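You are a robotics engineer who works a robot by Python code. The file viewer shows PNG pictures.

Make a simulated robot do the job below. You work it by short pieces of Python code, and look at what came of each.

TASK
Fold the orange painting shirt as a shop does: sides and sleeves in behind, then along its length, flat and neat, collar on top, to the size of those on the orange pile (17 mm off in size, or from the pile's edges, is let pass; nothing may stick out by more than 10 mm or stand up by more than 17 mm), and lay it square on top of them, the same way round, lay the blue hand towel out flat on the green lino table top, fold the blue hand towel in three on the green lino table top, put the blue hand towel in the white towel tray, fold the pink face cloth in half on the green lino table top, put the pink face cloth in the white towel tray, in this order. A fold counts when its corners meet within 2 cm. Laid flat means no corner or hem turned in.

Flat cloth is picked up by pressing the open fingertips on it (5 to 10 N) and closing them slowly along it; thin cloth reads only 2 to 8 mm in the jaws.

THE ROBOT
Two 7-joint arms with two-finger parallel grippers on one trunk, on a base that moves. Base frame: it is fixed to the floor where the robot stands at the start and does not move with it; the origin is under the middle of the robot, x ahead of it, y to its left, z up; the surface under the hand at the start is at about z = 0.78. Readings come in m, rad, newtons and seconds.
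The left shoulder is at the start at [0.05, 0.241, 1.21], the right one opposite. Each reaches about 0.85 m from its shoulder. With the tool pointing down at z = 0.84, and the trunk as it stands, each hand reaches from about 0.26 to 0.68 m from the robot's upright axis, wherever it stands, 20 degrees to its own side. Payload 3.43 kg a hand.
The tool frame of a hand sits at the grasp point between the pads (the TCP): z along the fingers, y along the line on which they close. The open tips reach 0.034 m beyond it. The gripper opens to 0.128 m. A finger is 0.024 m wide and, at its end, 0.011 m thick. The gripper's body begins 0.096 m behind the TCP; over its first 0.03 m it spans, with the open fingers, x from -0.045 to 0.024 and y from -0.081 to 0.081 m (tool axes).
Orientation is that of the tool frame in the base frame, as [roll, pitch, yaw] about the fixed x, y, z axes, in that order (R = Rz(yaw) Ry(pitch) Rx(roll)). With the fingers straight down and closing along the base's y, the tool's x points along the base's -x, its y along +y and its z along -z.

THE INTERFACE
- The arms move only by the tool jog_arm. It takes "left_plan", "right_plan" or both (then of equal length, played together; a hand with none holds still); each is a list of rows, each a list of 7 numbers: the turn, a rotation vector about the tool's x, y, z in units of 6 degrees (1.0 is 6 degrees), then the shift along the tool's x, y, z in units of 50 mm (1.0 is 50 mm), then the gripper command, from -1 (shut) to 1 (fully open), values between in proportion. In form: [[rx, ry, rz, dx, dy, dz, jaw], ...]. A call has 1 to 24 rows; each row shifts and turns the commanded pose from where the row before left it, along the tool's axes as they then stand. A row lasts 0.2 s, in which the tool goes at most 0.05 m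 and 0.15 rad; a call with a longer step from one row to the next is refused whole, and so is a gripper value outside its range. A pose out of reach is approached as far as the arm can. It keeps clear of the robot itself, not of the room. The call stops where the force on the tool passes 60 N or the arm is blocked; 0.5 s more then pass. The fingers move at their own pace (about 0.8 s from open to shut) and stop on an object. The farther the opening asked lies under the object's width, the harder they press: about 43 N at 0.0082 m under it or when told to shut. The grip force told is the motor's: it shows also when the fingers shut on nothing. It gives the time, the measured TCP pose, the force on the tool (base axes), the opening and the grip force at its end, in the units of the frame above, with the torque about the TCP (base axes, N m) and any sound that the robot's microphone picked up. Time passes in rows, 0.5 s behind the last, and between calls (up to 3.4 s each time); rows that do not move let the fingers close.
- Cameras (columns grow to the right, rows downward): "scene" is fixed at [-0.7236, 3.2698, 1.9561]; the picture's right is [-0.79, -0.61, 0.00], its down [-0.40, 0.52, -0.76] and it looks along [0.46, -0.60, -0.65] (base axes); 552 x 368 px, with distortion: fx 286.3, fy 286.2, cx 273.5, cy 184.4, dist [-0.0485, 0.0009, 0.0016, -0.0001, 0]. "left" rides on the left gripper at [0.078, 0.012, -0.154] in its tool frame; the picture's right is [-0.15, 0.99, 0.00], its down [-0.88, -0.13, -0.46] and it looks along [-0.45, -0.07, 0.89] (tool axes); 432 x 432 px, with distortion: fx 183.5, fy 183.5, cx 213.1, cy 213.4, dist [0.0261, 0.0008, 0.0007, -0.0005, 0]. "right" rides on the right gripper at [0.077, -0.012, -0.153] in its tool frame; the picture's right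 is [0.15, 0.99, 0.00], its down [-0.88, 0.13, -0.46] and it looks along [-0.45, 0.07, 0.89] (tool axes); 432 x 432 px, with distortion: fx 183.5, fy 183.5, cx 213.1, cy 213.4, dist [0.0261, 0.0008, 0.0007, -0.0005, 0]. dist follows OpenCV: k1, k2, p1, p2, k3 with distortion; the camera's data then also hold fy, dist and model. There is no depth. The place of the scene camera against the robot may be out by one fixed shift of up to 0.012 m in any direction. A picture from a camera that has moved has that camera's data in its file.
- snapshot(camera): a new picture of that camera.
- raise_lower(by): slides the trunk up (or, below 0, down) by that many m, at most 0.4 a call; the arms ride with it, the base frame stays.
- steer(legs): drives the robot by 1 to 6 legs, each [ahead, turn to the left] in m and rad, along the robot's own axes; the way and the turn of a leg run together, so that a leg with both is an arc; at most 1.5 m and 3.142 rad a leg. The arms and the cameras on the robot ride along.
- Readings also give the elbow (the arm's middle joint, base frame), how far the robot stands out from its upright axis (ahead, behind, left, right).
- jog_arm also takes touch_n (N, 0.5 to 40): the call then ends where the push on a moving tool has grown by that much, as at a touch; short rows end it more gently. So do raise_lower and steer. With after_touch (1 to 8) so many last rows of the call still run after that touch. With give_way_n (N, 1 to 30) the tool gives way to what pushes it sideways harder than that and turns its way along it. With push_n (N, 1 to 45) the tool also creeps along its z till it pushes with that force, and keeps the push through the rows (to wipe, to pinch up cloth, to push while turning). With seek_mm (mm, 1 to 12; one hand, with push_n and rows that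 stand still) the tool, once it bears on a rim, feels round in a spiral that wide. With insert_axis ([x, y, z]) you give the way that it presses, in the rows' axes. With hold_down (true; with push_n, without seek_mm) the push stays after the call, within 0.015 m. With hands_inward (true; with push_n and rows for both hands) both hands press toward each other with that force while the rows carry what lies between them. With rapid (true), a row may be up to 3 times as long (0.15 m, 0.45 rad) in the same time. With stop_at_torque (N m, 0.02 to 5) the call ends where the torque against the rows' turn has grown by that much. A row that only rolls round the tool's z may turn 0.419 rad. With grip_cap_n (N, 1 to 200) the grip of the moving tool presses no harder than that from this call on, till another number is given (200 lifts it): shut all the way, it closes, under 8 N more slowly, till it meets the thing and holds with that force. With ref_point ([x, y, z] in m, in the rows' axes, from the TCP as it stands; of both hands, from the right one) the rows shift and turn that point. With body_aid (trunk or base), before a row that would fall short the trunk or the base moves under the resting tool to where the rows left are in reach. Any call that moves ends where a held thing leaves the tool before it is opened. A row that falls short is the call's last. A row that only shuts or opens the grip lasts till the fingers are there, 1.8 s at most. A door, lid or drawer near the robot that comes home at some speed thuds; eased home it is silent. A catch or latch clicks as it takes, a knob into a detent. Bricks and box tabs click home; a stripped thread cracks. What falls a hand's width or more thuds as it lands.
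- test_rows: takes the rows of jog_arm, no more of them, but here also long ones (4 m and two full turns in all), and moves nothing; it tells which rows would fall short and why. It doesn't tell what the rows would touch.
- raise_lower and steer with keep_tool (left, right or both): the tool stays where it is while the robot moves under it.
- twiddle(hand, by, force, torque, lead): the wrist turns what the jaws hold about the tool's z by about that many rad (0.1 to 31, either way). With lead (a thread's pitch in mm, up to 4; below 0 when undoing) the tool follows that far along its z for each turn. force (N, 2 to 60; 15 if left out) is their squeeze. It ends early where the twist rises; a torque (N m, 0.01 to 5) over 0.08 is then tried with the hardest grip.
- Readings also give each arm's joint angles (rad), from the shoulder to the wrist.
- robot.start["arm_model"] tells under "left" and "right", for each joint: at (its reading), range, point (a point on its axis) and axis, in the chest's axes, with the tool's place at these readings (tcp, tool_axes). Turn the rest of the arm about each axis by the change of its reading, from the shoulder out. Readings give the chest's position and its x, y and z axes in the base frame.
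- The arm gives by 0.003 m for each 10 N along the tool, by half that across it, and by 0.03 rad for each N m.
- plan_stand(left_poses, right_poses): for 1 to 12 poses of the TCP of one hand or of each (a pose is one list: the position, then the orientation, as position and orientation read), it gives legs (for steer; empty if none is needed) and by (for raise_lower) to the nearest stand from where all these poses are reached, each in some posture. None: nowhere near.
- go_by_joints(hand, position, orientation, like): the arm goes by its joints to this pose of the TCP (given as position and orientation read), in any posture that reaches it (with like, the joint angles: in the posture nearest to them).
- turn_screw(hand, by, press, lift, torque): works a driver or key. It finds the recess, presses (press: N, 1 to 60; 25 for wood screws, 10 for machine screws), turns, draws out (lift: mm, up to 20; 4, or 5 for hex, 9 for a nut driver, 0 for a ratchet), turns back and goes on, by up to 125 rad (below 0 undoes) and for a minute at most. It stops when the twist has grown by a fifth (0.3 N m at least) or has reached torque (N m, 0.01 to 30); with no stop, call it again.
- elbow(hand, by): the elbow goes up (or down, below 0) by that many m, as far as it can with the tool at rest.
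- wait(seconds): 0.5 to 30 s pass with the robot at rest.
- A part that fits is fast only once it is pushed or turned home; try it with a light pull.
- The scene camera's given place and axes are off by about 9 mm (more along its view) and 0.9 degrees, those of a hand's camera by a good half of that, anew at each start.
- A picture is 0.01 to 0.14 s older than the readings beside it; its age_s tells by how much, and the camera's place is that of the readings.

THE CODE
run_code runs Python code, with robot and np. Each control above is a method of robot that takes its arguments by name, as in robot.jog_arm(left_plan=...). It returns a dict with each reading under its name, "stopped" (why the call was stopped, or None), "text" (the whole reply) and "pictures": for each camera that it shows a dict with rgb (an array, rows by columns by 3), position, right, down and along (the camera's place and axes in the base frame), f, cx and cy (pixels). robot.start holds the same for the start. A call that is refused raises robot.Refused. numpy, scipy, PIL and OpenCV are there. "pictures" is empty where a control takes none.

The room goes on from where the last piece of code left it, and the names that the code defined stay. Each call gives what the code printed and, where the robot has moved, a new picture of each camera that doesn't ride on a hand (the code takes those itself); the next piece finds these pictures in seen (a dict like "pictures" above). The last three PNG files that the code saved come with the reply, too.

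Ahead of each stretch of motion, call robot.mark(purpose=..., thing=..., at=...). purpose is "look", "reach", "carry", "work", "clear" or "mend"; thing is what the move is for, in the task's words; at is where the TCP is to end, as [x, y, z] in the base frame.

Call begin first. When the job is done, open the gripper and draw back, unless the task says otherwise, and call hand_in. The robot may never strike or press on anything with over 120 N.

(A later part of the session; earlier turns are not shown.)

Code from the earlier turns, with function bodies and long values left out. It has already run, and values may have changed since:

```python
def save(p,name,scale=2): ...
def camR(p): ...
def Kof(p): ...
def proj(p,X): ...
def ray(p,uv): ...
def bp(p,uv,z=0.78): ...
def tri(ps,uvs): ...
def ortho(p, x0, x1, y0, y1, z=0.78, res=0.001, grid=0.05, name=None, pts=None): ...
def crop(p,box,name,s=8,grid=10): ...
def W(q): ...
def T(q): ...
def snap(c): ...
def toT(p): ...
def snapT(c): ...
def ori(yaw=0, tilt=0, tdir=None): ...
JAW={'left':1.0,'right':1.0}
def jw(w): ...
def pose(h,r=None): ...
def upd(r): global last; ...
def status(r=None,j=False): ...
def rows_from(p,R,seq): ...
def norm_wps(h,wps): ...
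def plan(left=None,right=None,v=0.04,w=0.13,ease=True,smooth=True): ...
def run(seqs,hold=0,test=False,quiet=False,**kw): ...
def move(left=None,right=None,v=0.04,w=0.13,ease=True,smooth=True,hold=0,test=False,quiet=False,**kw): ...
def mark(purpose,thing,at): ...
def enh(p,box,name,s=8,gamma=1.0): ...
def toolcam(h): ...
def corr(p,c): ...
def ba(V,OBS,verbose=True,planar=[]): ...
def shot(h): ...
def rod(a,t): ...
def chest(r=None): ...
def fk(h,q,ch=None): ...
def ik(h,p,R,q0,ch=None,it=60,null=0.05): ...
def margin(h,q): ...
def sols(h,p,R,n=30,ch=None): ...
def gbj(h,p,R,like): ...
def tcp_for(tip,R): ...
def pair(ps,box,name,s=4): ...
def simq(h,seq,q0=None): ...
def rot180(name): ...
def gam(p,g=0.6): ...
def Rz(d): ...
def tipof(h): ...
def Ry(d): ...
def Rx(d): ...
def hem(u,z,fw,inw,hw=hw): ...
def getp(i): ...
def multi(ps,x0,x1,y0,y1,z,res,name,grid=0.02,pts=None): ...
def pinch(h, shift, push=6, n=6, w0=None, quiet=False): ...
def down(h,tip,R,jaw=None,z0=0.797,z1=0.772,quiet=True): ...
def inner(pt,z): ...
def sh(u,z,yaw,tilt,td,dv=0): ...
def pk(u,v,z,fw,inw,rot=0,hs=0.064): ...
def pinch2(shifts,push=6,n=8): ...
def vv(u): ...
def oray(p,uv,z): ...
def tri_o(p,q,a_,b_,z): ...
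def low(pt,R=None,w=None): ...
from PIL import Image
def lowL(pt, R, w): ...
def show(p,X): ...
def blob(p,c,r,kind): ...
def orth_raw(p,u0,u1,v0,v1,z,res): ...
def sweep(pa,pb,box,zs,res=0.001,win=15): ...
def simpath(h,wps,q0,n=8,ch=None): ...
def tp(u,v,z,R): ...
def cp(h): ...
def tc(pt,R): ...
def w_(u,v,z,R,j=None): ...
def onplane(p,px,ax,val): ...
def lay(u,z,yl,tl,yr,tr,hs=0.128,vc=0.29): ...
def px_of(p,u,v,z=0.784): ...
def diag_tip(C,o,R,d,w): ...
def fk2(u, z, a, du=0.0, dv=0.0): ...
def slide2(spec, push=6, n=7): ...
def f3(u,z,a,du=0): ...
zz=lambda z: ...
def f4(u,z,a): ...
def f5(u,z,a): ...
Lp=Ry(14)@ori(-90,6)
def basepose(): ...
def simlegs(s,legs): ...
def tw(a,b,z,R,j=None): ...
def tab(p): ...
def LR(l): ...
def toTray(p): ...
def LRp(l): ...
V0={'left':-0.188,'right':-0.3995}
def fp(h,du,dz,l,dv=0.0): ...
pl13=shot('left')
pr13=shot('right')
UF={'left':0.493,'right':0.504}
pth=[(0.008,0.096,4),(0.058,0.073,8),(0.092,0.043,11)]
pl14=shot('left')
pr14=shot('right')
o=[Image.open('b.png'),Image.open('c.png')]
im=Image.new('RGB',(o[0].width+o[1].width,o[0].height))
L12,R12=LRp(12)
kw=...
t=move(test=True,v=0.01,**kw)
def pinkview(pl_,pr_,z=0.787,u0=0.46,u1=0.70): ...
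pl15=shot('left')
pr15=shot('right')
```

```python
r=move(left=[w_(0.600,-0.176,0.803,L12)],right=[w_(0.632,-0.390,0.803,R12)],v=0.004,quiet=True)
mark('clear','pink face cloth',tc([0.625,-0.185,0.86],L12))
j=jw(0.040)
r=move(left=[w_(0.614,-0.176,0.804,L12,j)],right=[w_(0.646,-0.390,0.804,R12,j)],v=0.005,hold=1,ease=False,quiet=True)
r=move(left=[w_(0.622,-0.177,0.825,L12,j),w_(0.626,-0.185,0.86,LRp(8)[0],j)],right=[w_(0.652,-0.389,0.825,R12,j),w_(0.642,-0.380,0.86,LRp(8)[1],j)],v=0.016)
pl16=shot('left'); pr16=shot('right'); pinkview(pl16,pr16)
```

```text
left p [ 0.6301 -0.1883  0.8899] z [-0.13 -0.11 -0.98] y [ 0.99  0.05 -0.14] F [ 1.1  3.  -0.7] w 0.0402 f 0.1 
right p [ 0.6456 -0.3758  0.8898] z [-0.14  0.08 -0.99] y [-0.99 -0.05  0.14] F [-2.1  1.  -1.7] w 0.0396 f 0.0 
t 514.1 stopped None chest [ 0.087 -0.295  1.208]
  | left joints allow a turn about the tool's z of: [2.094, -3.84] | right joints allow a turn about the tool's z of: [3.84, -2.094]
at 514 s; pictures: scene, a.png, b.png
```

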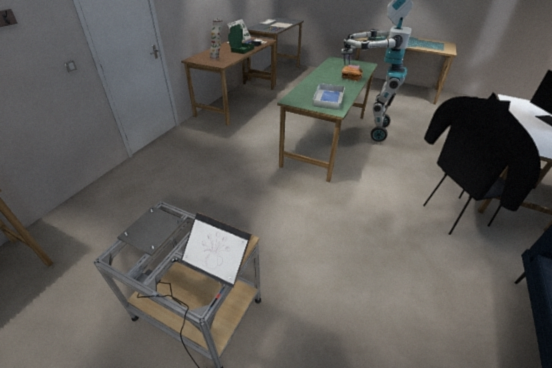

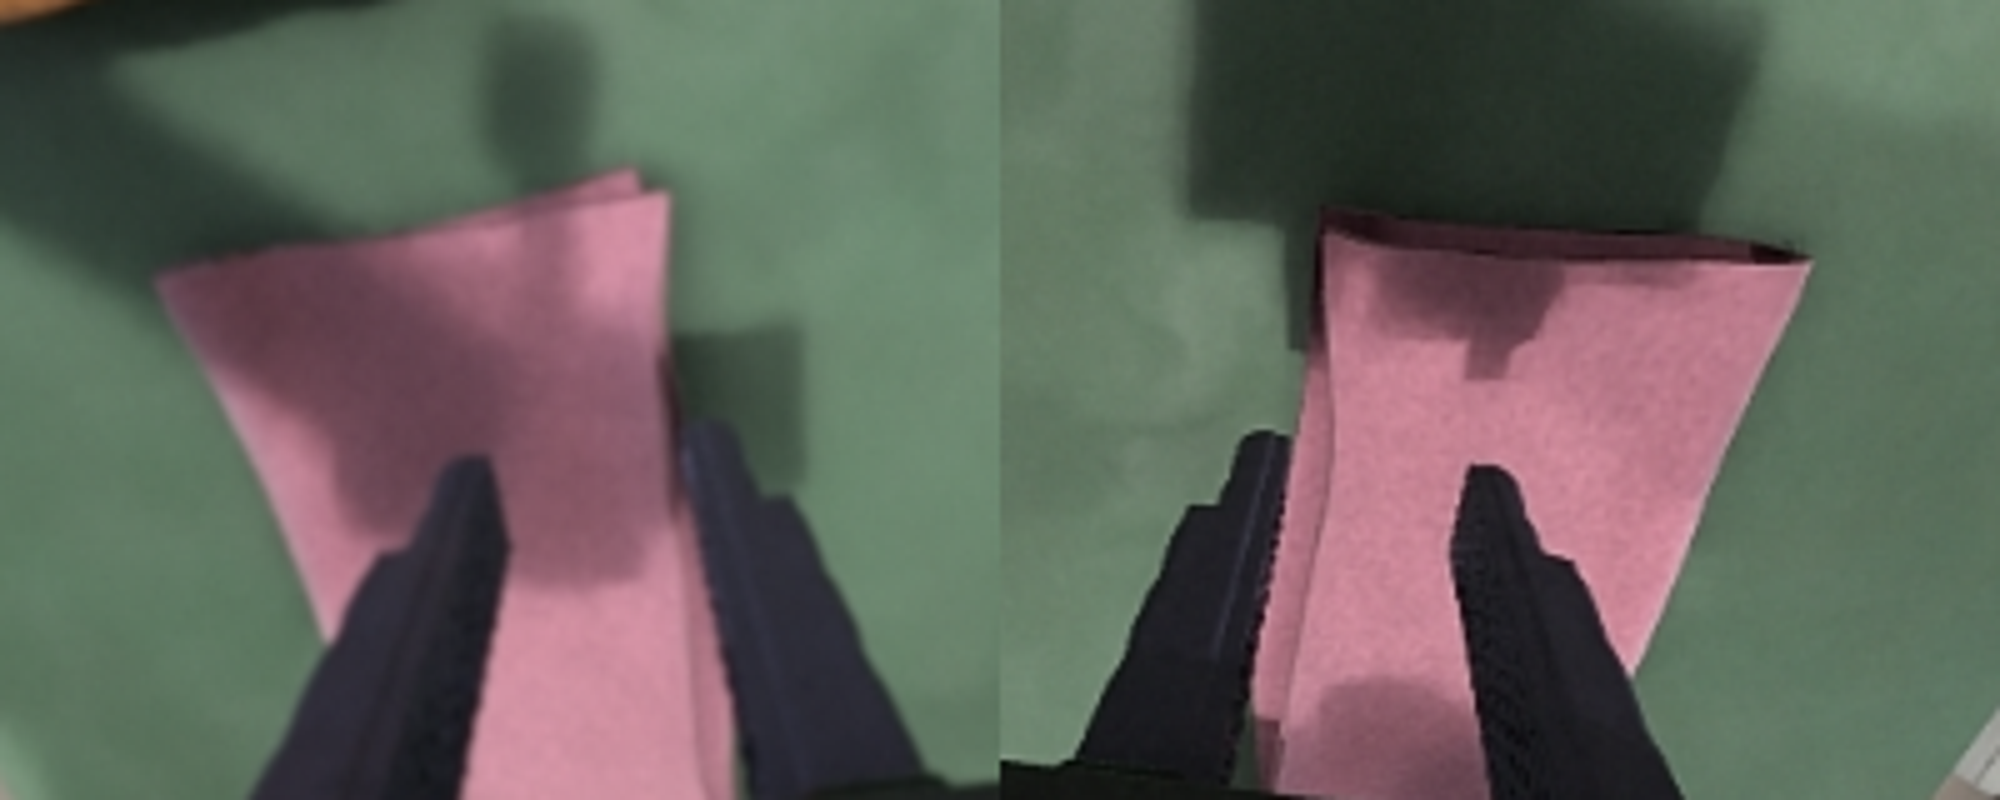

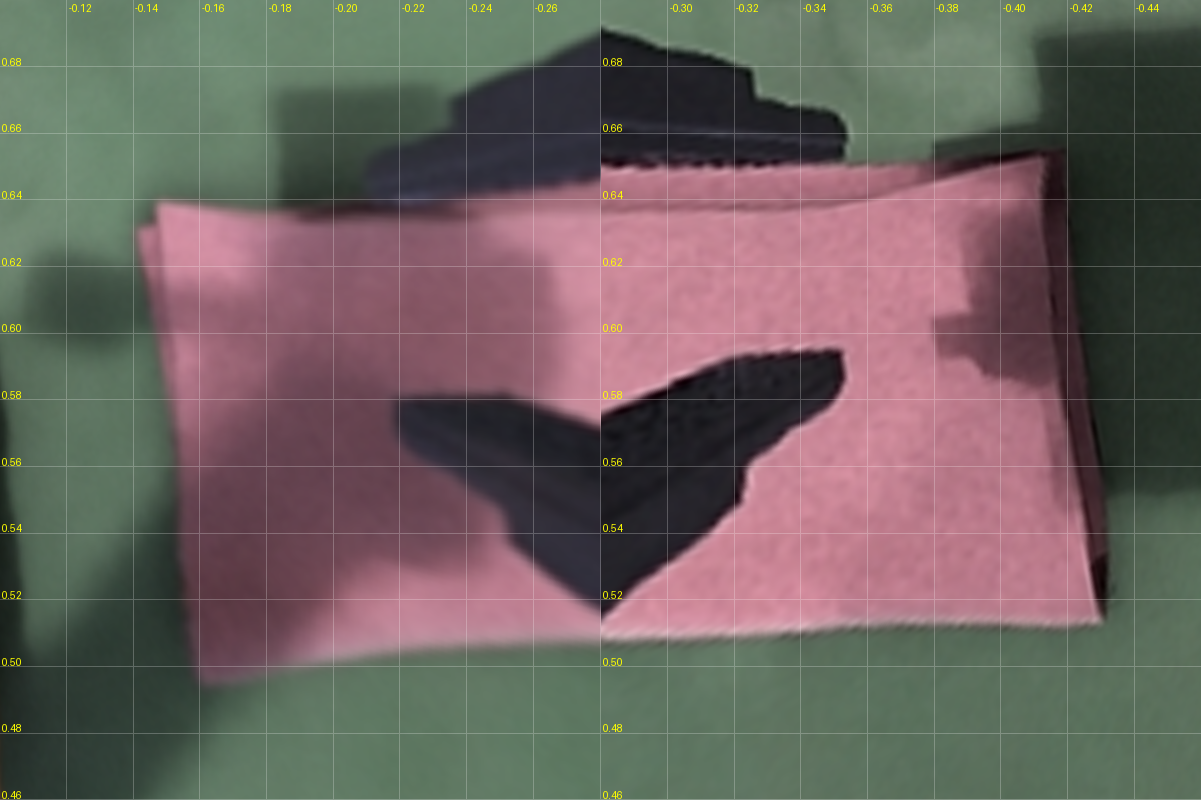

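```python
def Rq(h,l): return LRp(l)[0 if h=='left' else 1]
PIN={'left':np.array([0.604,-0.178,0.7850]),'right':np.array([0.618,-0.386,0.7850])}
def pinpose(h,g,l,dz=0.0):
    R=Rq(h,l); yo=R[:,1]*(1 if h=='left' else -1)
    tip=PIN[h]+np.array([0,0,dz])+yo*g/2
    return tip-0.034*R[:,2]-0.007*R[:,0],R
def leanof(g): return float(min(15,np.degrees(np.arcsin(0.0048/(g+0.011)))))
G0=0.044
mark('reach','pink face cloth',pinpose('left',G0,leanof(G0))[0])
kw={h:[pinpose(h,G0,leanof(G0),0.012)+(jw(G0),)] for h in PIN}
t=move(test=True,**{h:[pinpose(h,G0,leanof(G0))+(jw(G0),),pinpose(h,0.006,15)+(jw(G0),)] for h in PIN})
r=move(v=0.02,**kw)
print(cp('left'),cp('right'))
pl17=shot('left'); pr17=shot('right'); pinkview(pl17,pr17)
```

```text
TEST 5 every row is in reach
left p [ 0.6288 -0.1805  0.8293] z [-0.08 -0.11 -0.99] y [ 1.    0.05 -0.09] F [0.4 1.9 0.3] w 0.0442 f 0.0 
right p [ 0.6433 -0.381   0.8287] z [-0.09  0.08 -0.99] y [-0.99 -0.05  0.09] F [-0.4 -0.1  0.8] w 0.0436 f 0.0 
t 515.5 stopped None chest [ 0.087 -0.295  1.208]
  | left joints allow a turn about the tool's z of: [2.094, -3.84] | right joints allow a turn about the tool's z of: [3.84, -2.094]
[ 0.62607671 -0.17670531  0.79983164] [ 0.64085975 -0.38554218  0.79931105]
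at 516 s; pictures: scene, a.png, b.png
```

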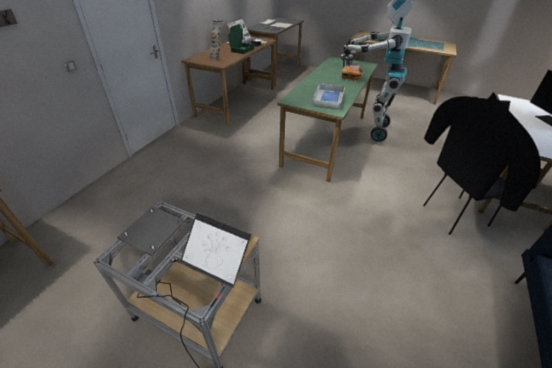

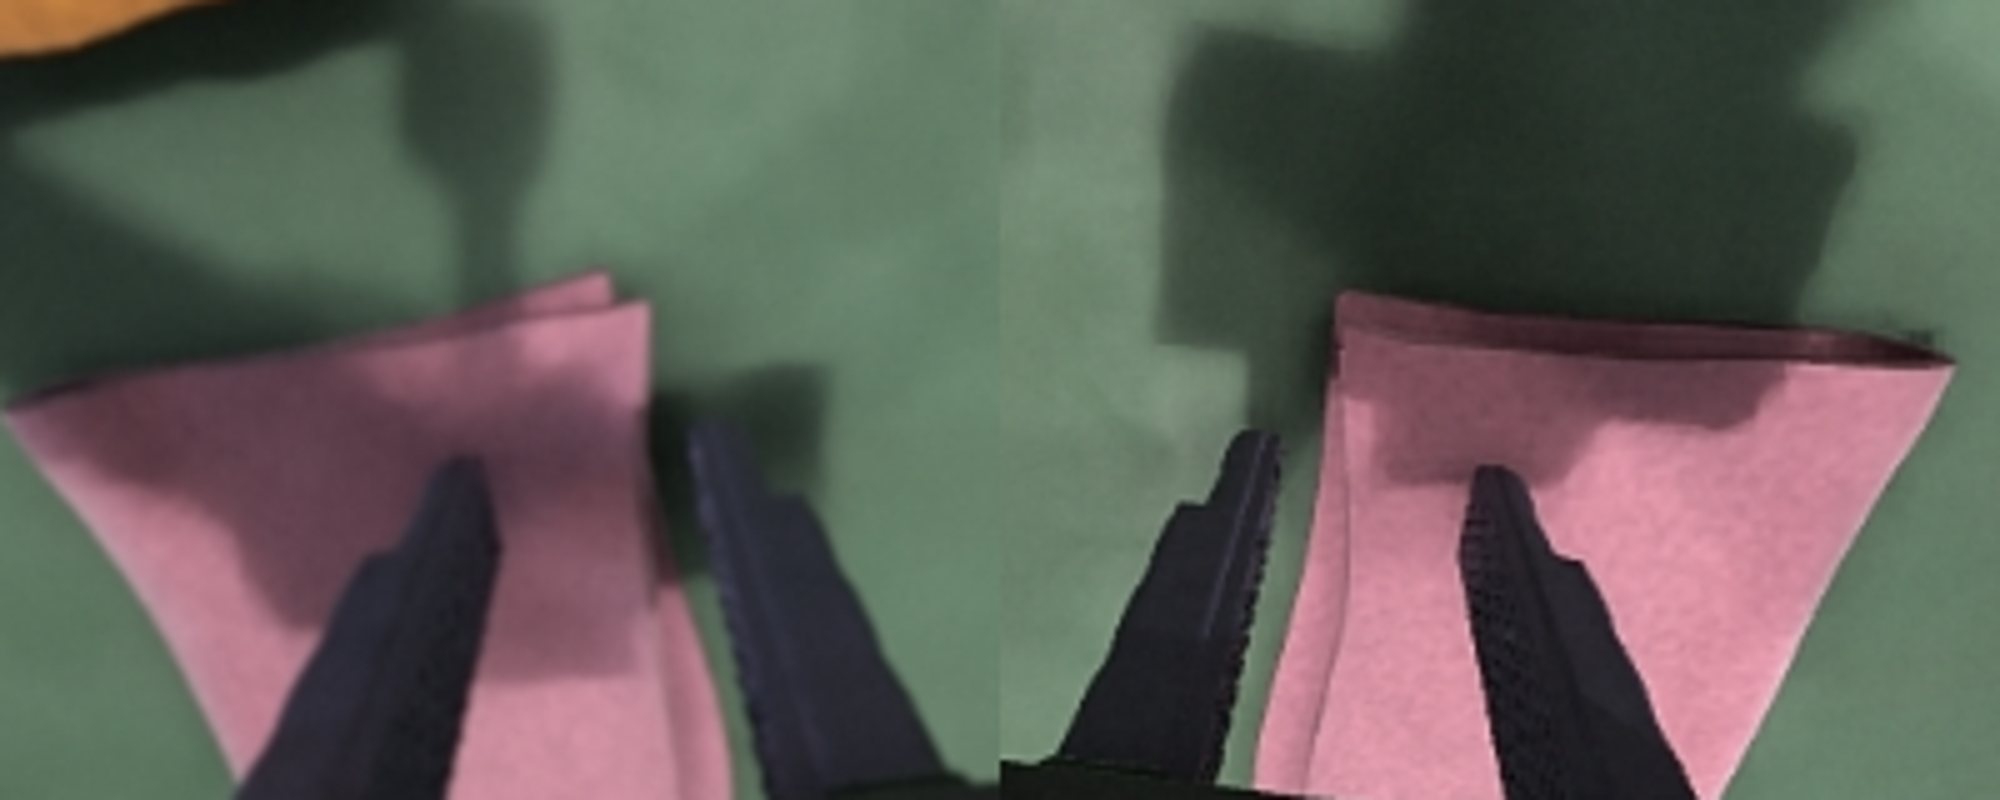

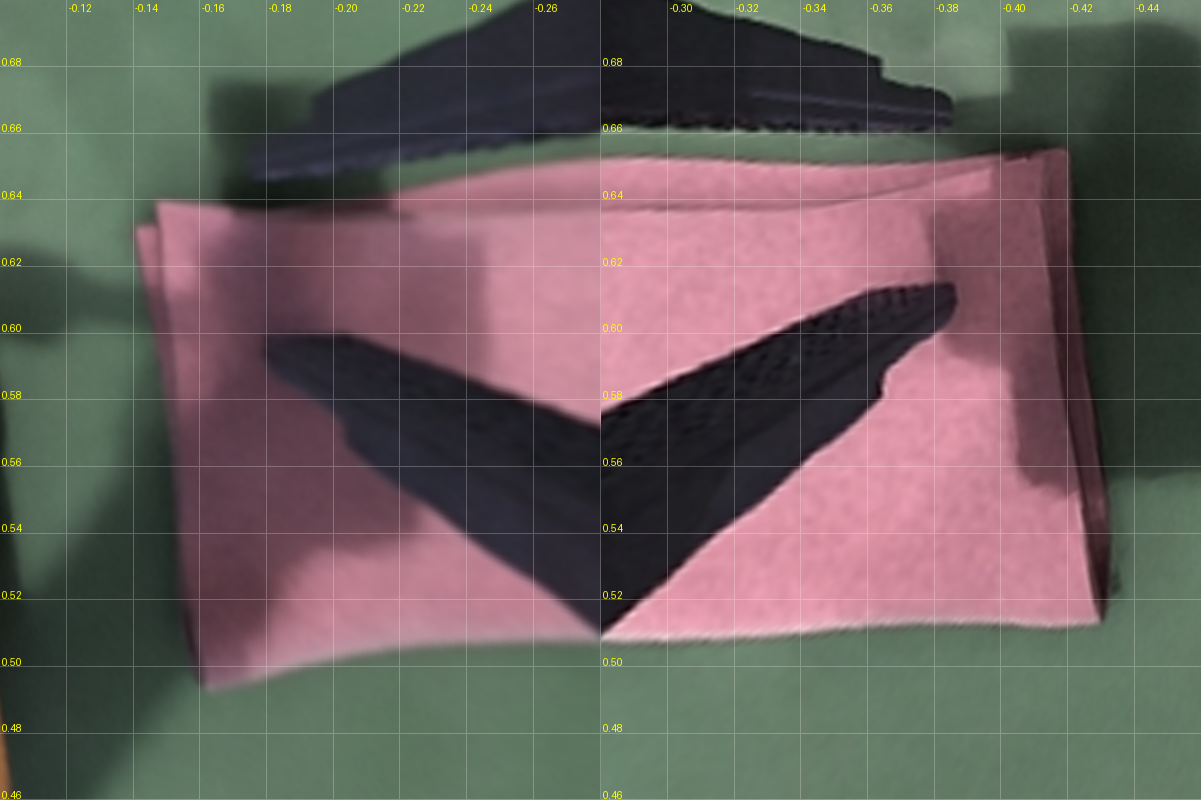

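```python
r=move(v=0.004,touch_n=5,**{h:[pinpose(h,G0,leanof(G0),-0.006)] for h in PIN})
print(cp('left'),cp('right'))
plans={}
gs=[G0,G0]+list(np.linspace(G0,0.005,11)[1:])
for h in PIN:
    seq=[pinpose(h,g,leanof(g))+(float(jw(g)),) for g in gs]
    seq[-1]=seq[-1][:2]+(-1,)
    rows=rows_from(*pinpose(h,G0,leanof(G0)),seq)
    rows=[[float(x) for x in rr] for rr in rows]+[[0,0,0,0,0,0,-1]]*2
    rows[0][:6]=[0]*6; rows[1][:6]=[0]*6
    plans[h+'_plan']=rows; JAW[h]=-1
print(np.array(plans['left_plan']).round(3))
r=upd(robot.jog_arm(**plans,push_n=6)); status(r)
print(cp('left'),cp('right'))
pl18=shot('left'); pr18=shot('right'); pinkview(pl18,pr18)
```

```text
left p [ 0.6297 -0.1801  0.8191] z [-0.08 -0.11 -0.99] y [ 0.99  0.05 -0.09] F [-0.1  1.4  2.3] w 0.0442 f 0.4 
right p [ 0.6431 -0.3808  0.819 ] z [-0.1   0.08 -0.99] y [-0.99 -0.05  0.09] F [ 1.3  2.1 -0.8] w 0.0436 f 0.0 
t 517.3 stopped stopped in row 6 (left hand): the force on the tool changed by as much as was asked; the commanded pose now lies on the row's line, as far along as the tool got chest [ 0.086 -0.295  1.208]
  | left joints allow a turn about the tool's z of: [2.094, -3.84] | right joints allow a turn about the tool's z of: [3.84, -2.094] | stopped in row 6 (left hand): the force on the tool changed by as much as was asked; the commanded pose now lies on the row's line, as far along as the tool got
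[ 0.62689277 -0.17635256  0.78963663] [ 0.64063926 -0.38531402  0.78961633]
[[ 0.     0.     0.     0.     0.     0.    -0.312]
 [ 0.     0.     0.     0.     0.     0.    -0.312]
 [ 0.064  0.    -0.007  0.    -0.034  0.003 -0.373]
 [ 0.074 -0.    -0.008  0.    -0.034  0.003 -0.434]
 [ 0.087  0.    -0.009  0.    -0.033  0.003 -0.495]
 [ 0.105  0.    -0.011  0.    -0.031  0.003 -0.556]
 [ 0.128  0.    -0.013  0.    -0.03   0.003 -0.617]
 [ 0.16   0.    -0.017  0.    -0.027  0.004 -0.678]
 [ 0.206  0.    -0.022  0.    -0.024  0.004 -0.739]
 [ 0.275  0.    -0.029  0.    -0.019  0.004 -0.8  ]
 [ 0.385  0.    -0.04   0.    -0.011  0.004 -0.861]
 [ 0.173 -0.    -0.018  0.    -0.026  0.001 -1.   ]
 [ 0.     0.     0.     0.     0.     0.    -1.   ]
 [ 0.     0.     0.     0.     0.     0.    -1.   ]]
left p [ 0.6164 -0.1819  0.8187] z [-0.25 -0.12 -0.96] y [ 0.96  0.05 -0.26] F [1.8 0.6 6.2] w 0.0049 f 29.8 
right p [ 0.6309 -0.3799  0.8179] z [-0.25  0.07 -0.96] y [-0.97 -0.05  0.25] F [3.9 2.  5.6] w 0.0079 f 26.3 
t 520.3 stopped None chest [ 0.086 -0.295  1.208]
  | left joints allow a turn about the tool's z of: [1.92, -4.014] | right joints allow a turn about the tool's z of: [4.014, -1.92]
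[ 0.60855987 -0.17851699  0.79010322] [ 0.62379371 -0.38473183  0.78933193]
at 520 s; pictures: scene, a.png, b.png
```

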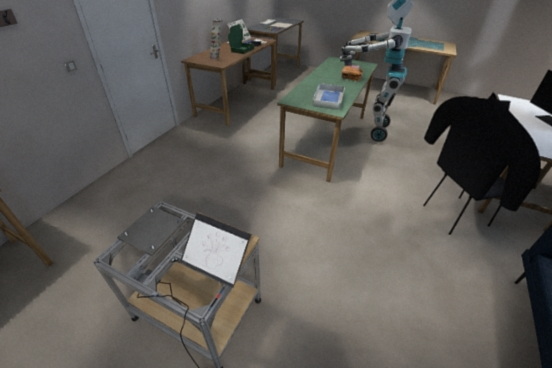

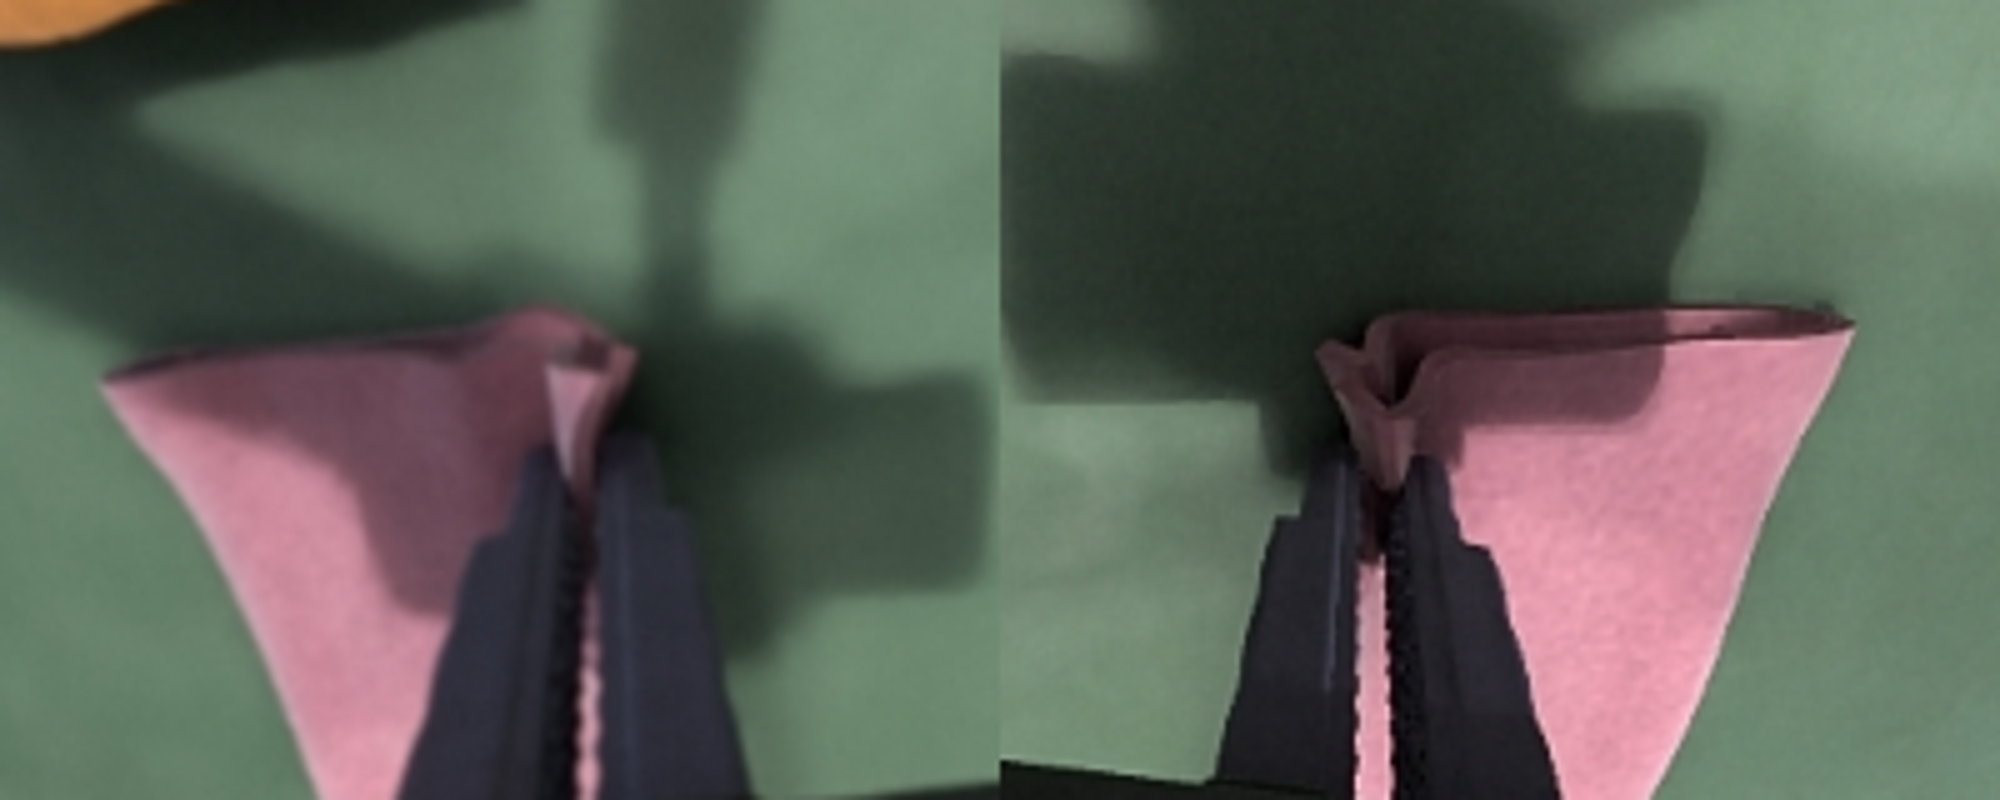

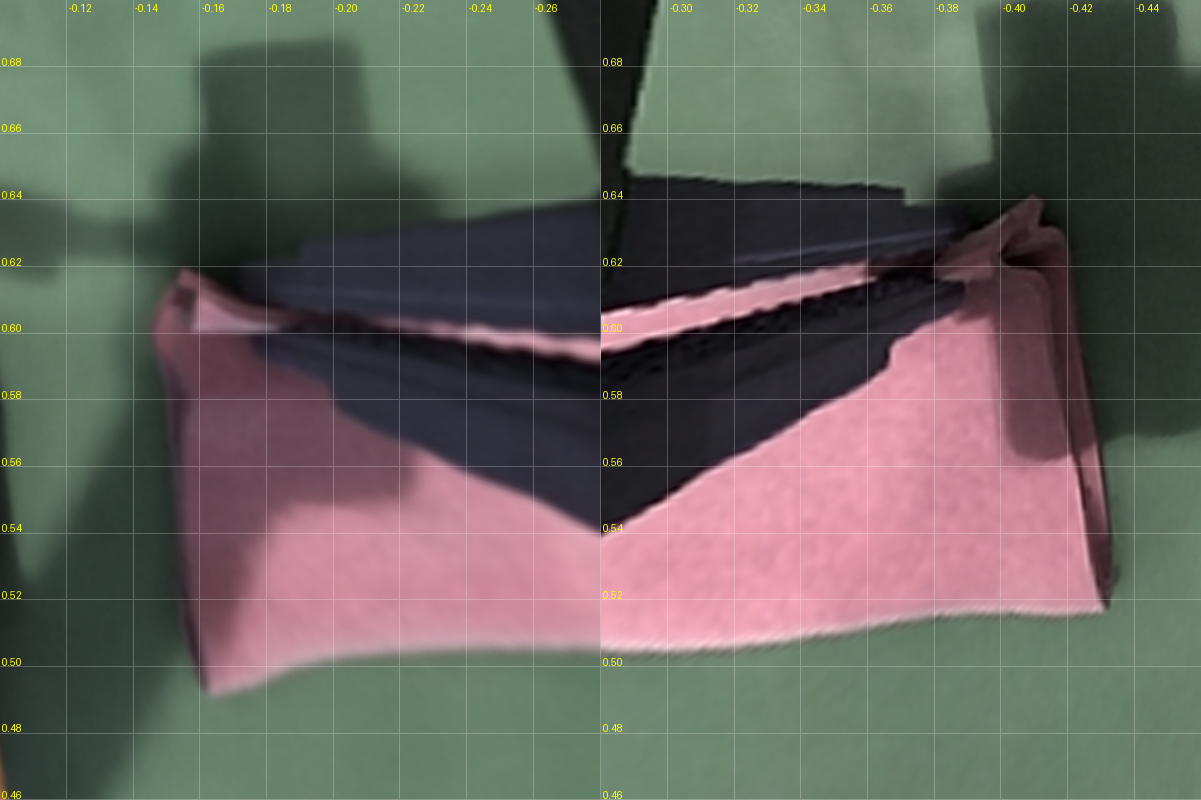

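```python
mark('carry','pink face cloth',tw(0.03,0.10,0.815,Lp)[0])
kw=dict(left=[w_(0.602,-0.179,0.815,Rq('left',14)),w_(0.580,-0.180,0.852,Rq('left',10))],right=[w_(0.617,-0.385,0.815,Rq('right',14)),w_(0.594,-0.386,0.852,Rq('right',10))])
r=move(v=0.02,**kw)
pl19=shot('left'); pr19=shot('right'); pinkview(pl19,pr19)
```

```text
left p [ 0.5843 -0.1839  0.8783] z [-0.17 -0.11 -0.98] y [ 0.98  0.05 -0.18] F [ 0.3 -0.5 -0.7] w 0.0046 f 28.5 
right p [ 0.5972 -0.383   0.877 ] z [-0.19  0.08 -0.98] y [-0.98 -0.05  0.18] F [ 0.   2.  -3.3] w 0.0074 f 24.8 
t 521.9 stopped None chest [ 0.087 -0.296  1.208]
  | left joints allow a turn about the tool's z of: [2.269, -3.665] | right joints allow a turn about the tool's z of: [3.665, -2.269]
at 522 s; pictures: scene, a.png, b.png
```

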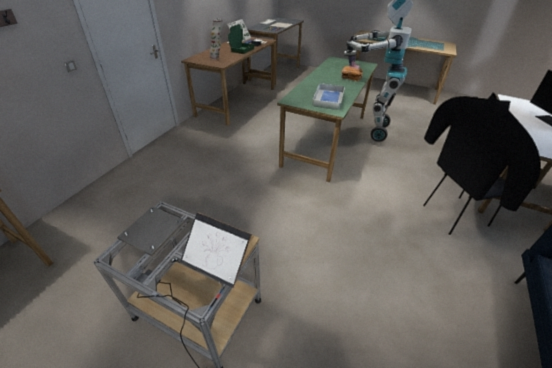

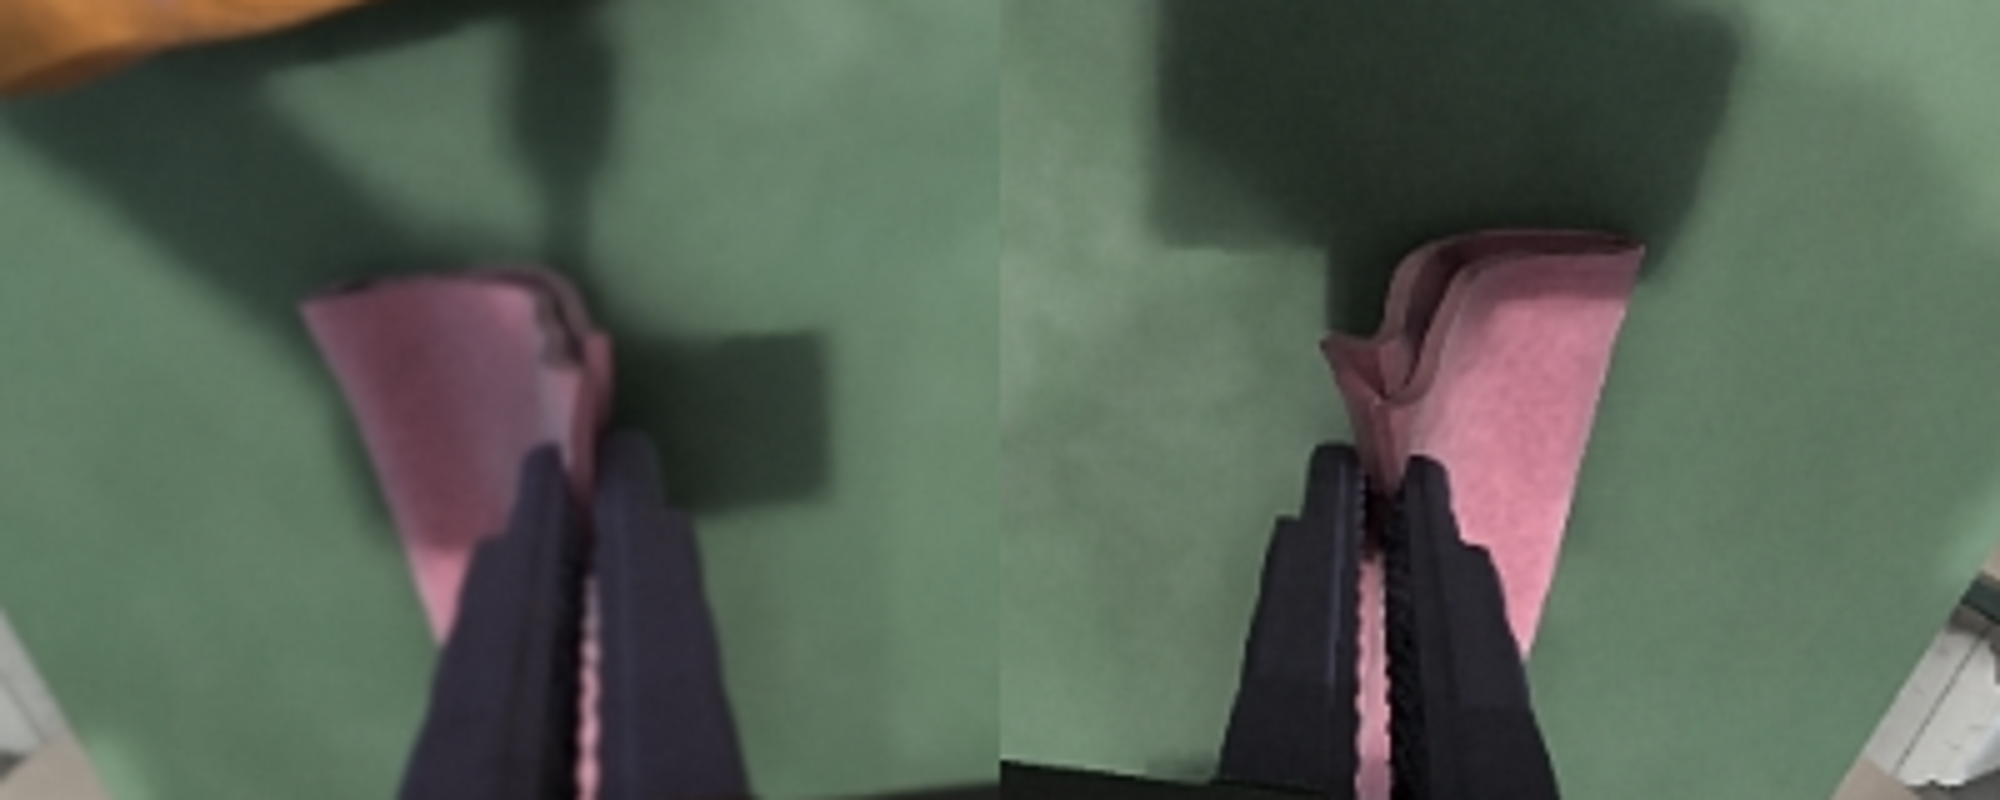

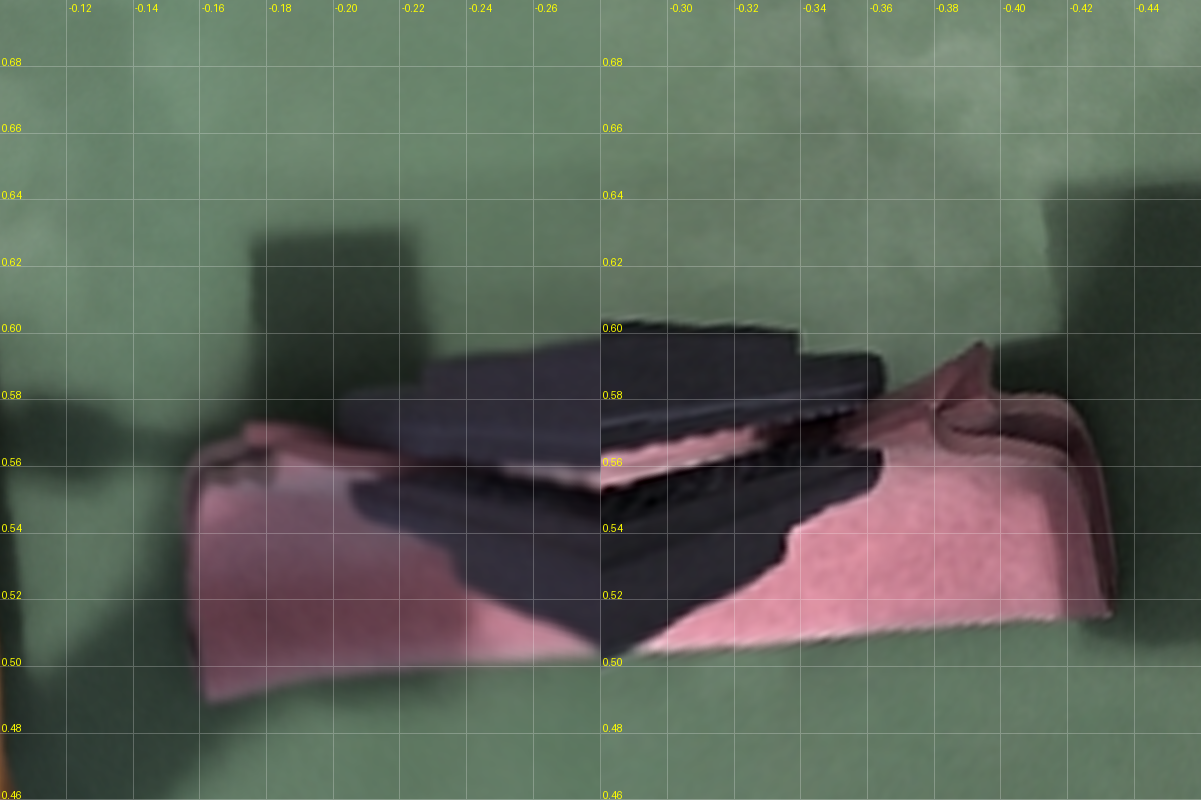

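```python
kw=dict(left=[w_(0.546,-0.181,0.895,Rq('left',7)),w_(0.524,-0.182,0.96,Rq('left',5)),w_(0.520,-0.182,1.04,Rq('left',5))],
        right=[w_(0.560,-0.388,0.895,Rq('right',7)),w_(0.538,-0.389,0.96,Rq('right',5)),w_(0.534,-0.389,1.04,Rq('right',5))],v=0.03)
t=move(test=True,**kw)
if 'short' not in t['text']:
    r=move(**kw)
print(cp('left'),cp('right'),basepose())
pl20=shot('left'); pr20=shot('right'); ps20=snapT('scene')
im=np.concatenate([pl20['rgb'],pr20['rgb']],1); Image.fromarray(im).resize((1728,864),Image.BICUBIC).save('a.png')
crop(ps20,(310,10,415,100),'b.png',s=10,grid=0)
```

```text
TEST 8 every row is in reach
left p [ 0.5228 -0.1854  1.0688] z [-0.08 -0.11 -0.99] y [ 0.99  0.05 -0.09] F [-0.3  0.4 -0.5] w 0.0046 f 28.2 
right p [ 0.5363 -0.3846  1.0686] z [-0.1   0.08 -0.99] y [-0.99 -0.05  0.09] F [-2.4  1.8 -3.5] w 0.0073 f 24.4 
t 524.1 stopped None chest [ 0.087 -0.295  1.213]
  | left joints allow a turn about the tool's z of: [2.618, -3.84] | right joints allow a turn about the tool's z of: [3.491, -2.618]
[ 0.5199823  -0.18163889  1.03933917] [ 0.53375111 -0.38919964  1.03923959] [ 0.08438204 -0.29601005  0.061     ]
at 525 s; pictures: scene, a.png, b.png
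```

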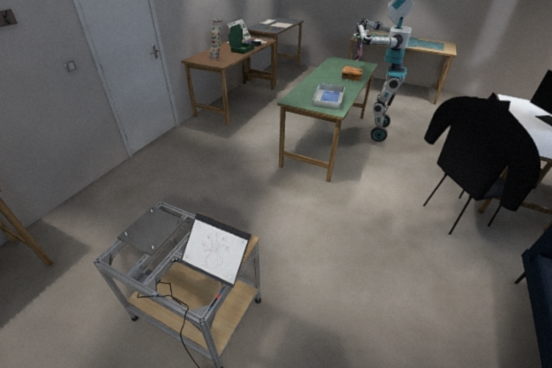

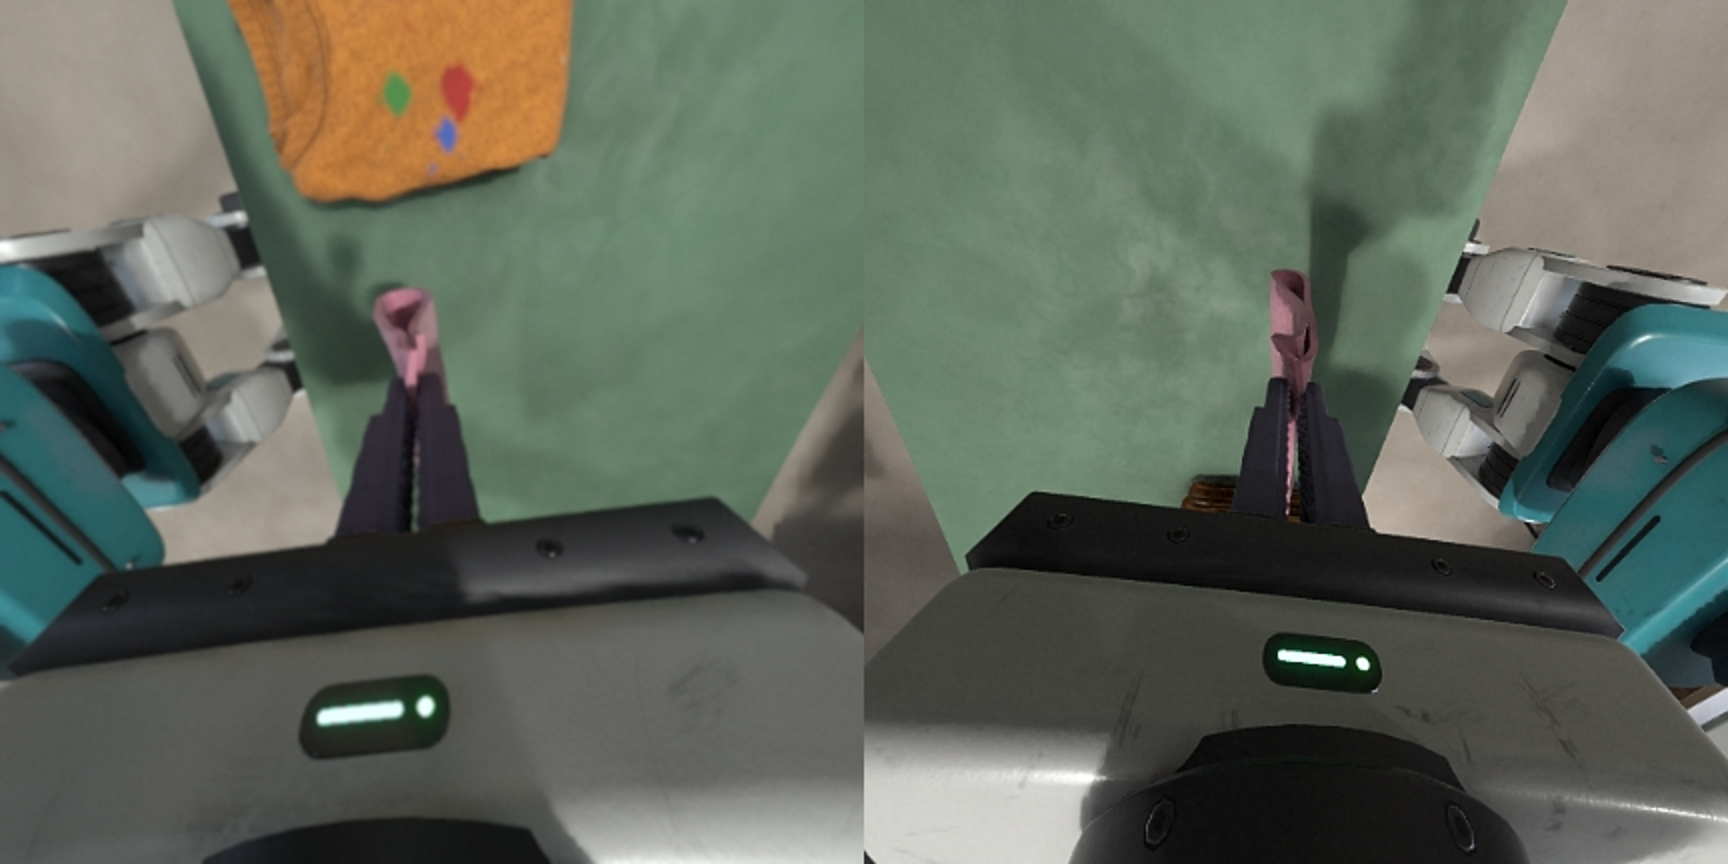

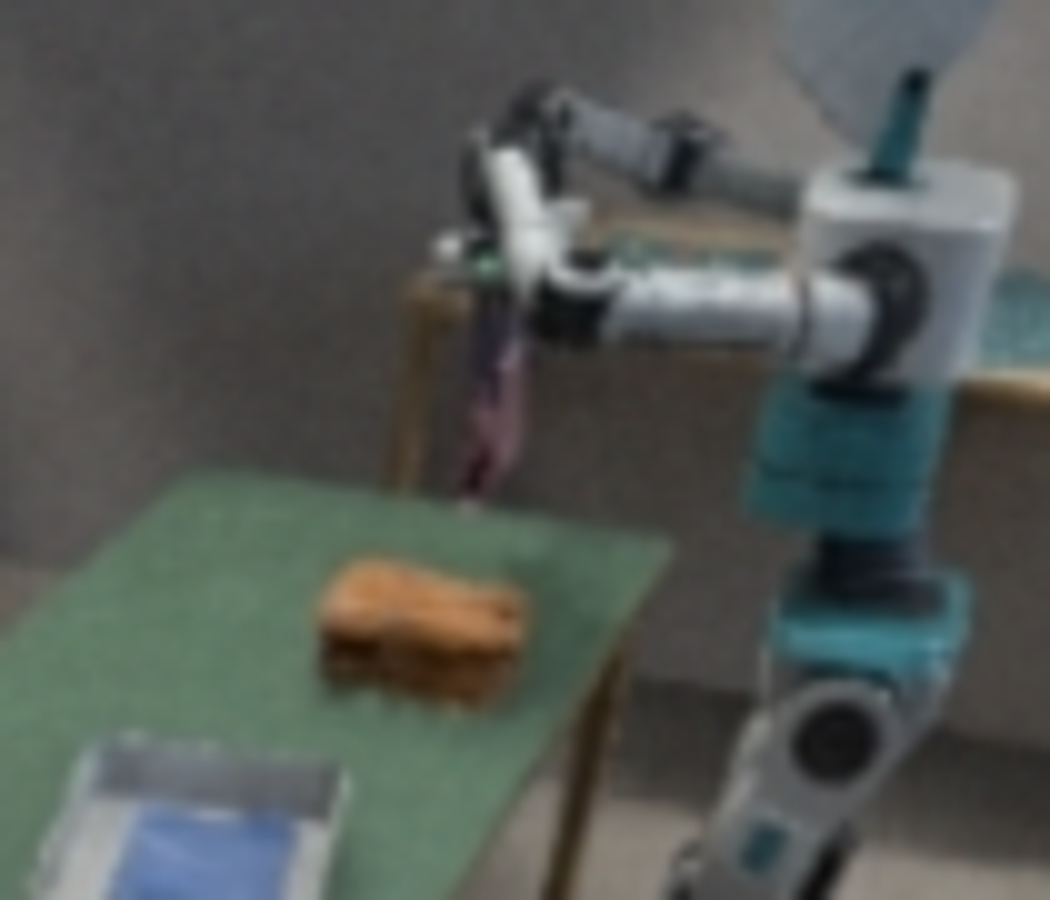

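```python
legs=[[0,1.535],[0.93,0],[0,-1.42]]
simlegs(basepose(),legs)
r=upd(robot.steer(legs=legs)); status(r); print(basepose())
print(tab(cp('left')),tab(cp('right')))
pl21=shot('left'); pr21=shot('right')
im=np.concatenate([pl21['rgb'],pr21['rgb']],1); Image.fromarray(im).resize((1728,864),Image.BICUBIC).save('a.png')
def trayview(pl_,pr_,z=0.80,name='b.png'):
    import os
    ortho(toTray(pl_),-0.14,0.14,-0.02,0.22,z=z,res=0.0003,grid=0.02,name='t1.png')
    ortho(toTray(pr_),-0.14,0.14,-0.22,0.02,z=z,res=0.0003,grid=0.02,name='t2.png')
    o=[Image.open('t1.png'),Image.open('t2.png')]; im=Image.new('RGB',(o[0].width+o[1].width,o[0].height)); im.paste(o[0],(0,0)); im.paste(o[1],(o[0].width,0)); im.save(name)
    os.remove('t1.png'); os.remove('t2.png')
trayview(pl21,pr21)
```

```text
[ 0.084 -0.296  1.596]
    [0.061 0.634 1.596]
    [0.061 0.634 0.176]
left p [0.4645 0.8184 1.0691] z [-0.06 -0.12 -0.99] y [ 0.98  0.19 -0.09] F [0.8 0.1 0.5] w 0.0046 f 27.6 
right p [0.5055 0.6235 1.0689] z [-0.1   0.07 -0.99] y [-0.98 -0.19  0.09] F [-1.   1.6 -3.5] w 0.0064 f 20.0 
t 538.3 stopped None chest [0.048 0.649 1.213]
[0.04917128 0.64764048 0.201     ]
[-0.0673  0.1232  1.0396] [-0.0618 -0.0841  1.0395]
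at 538 s; pictures: scene, a.png, b.png
```

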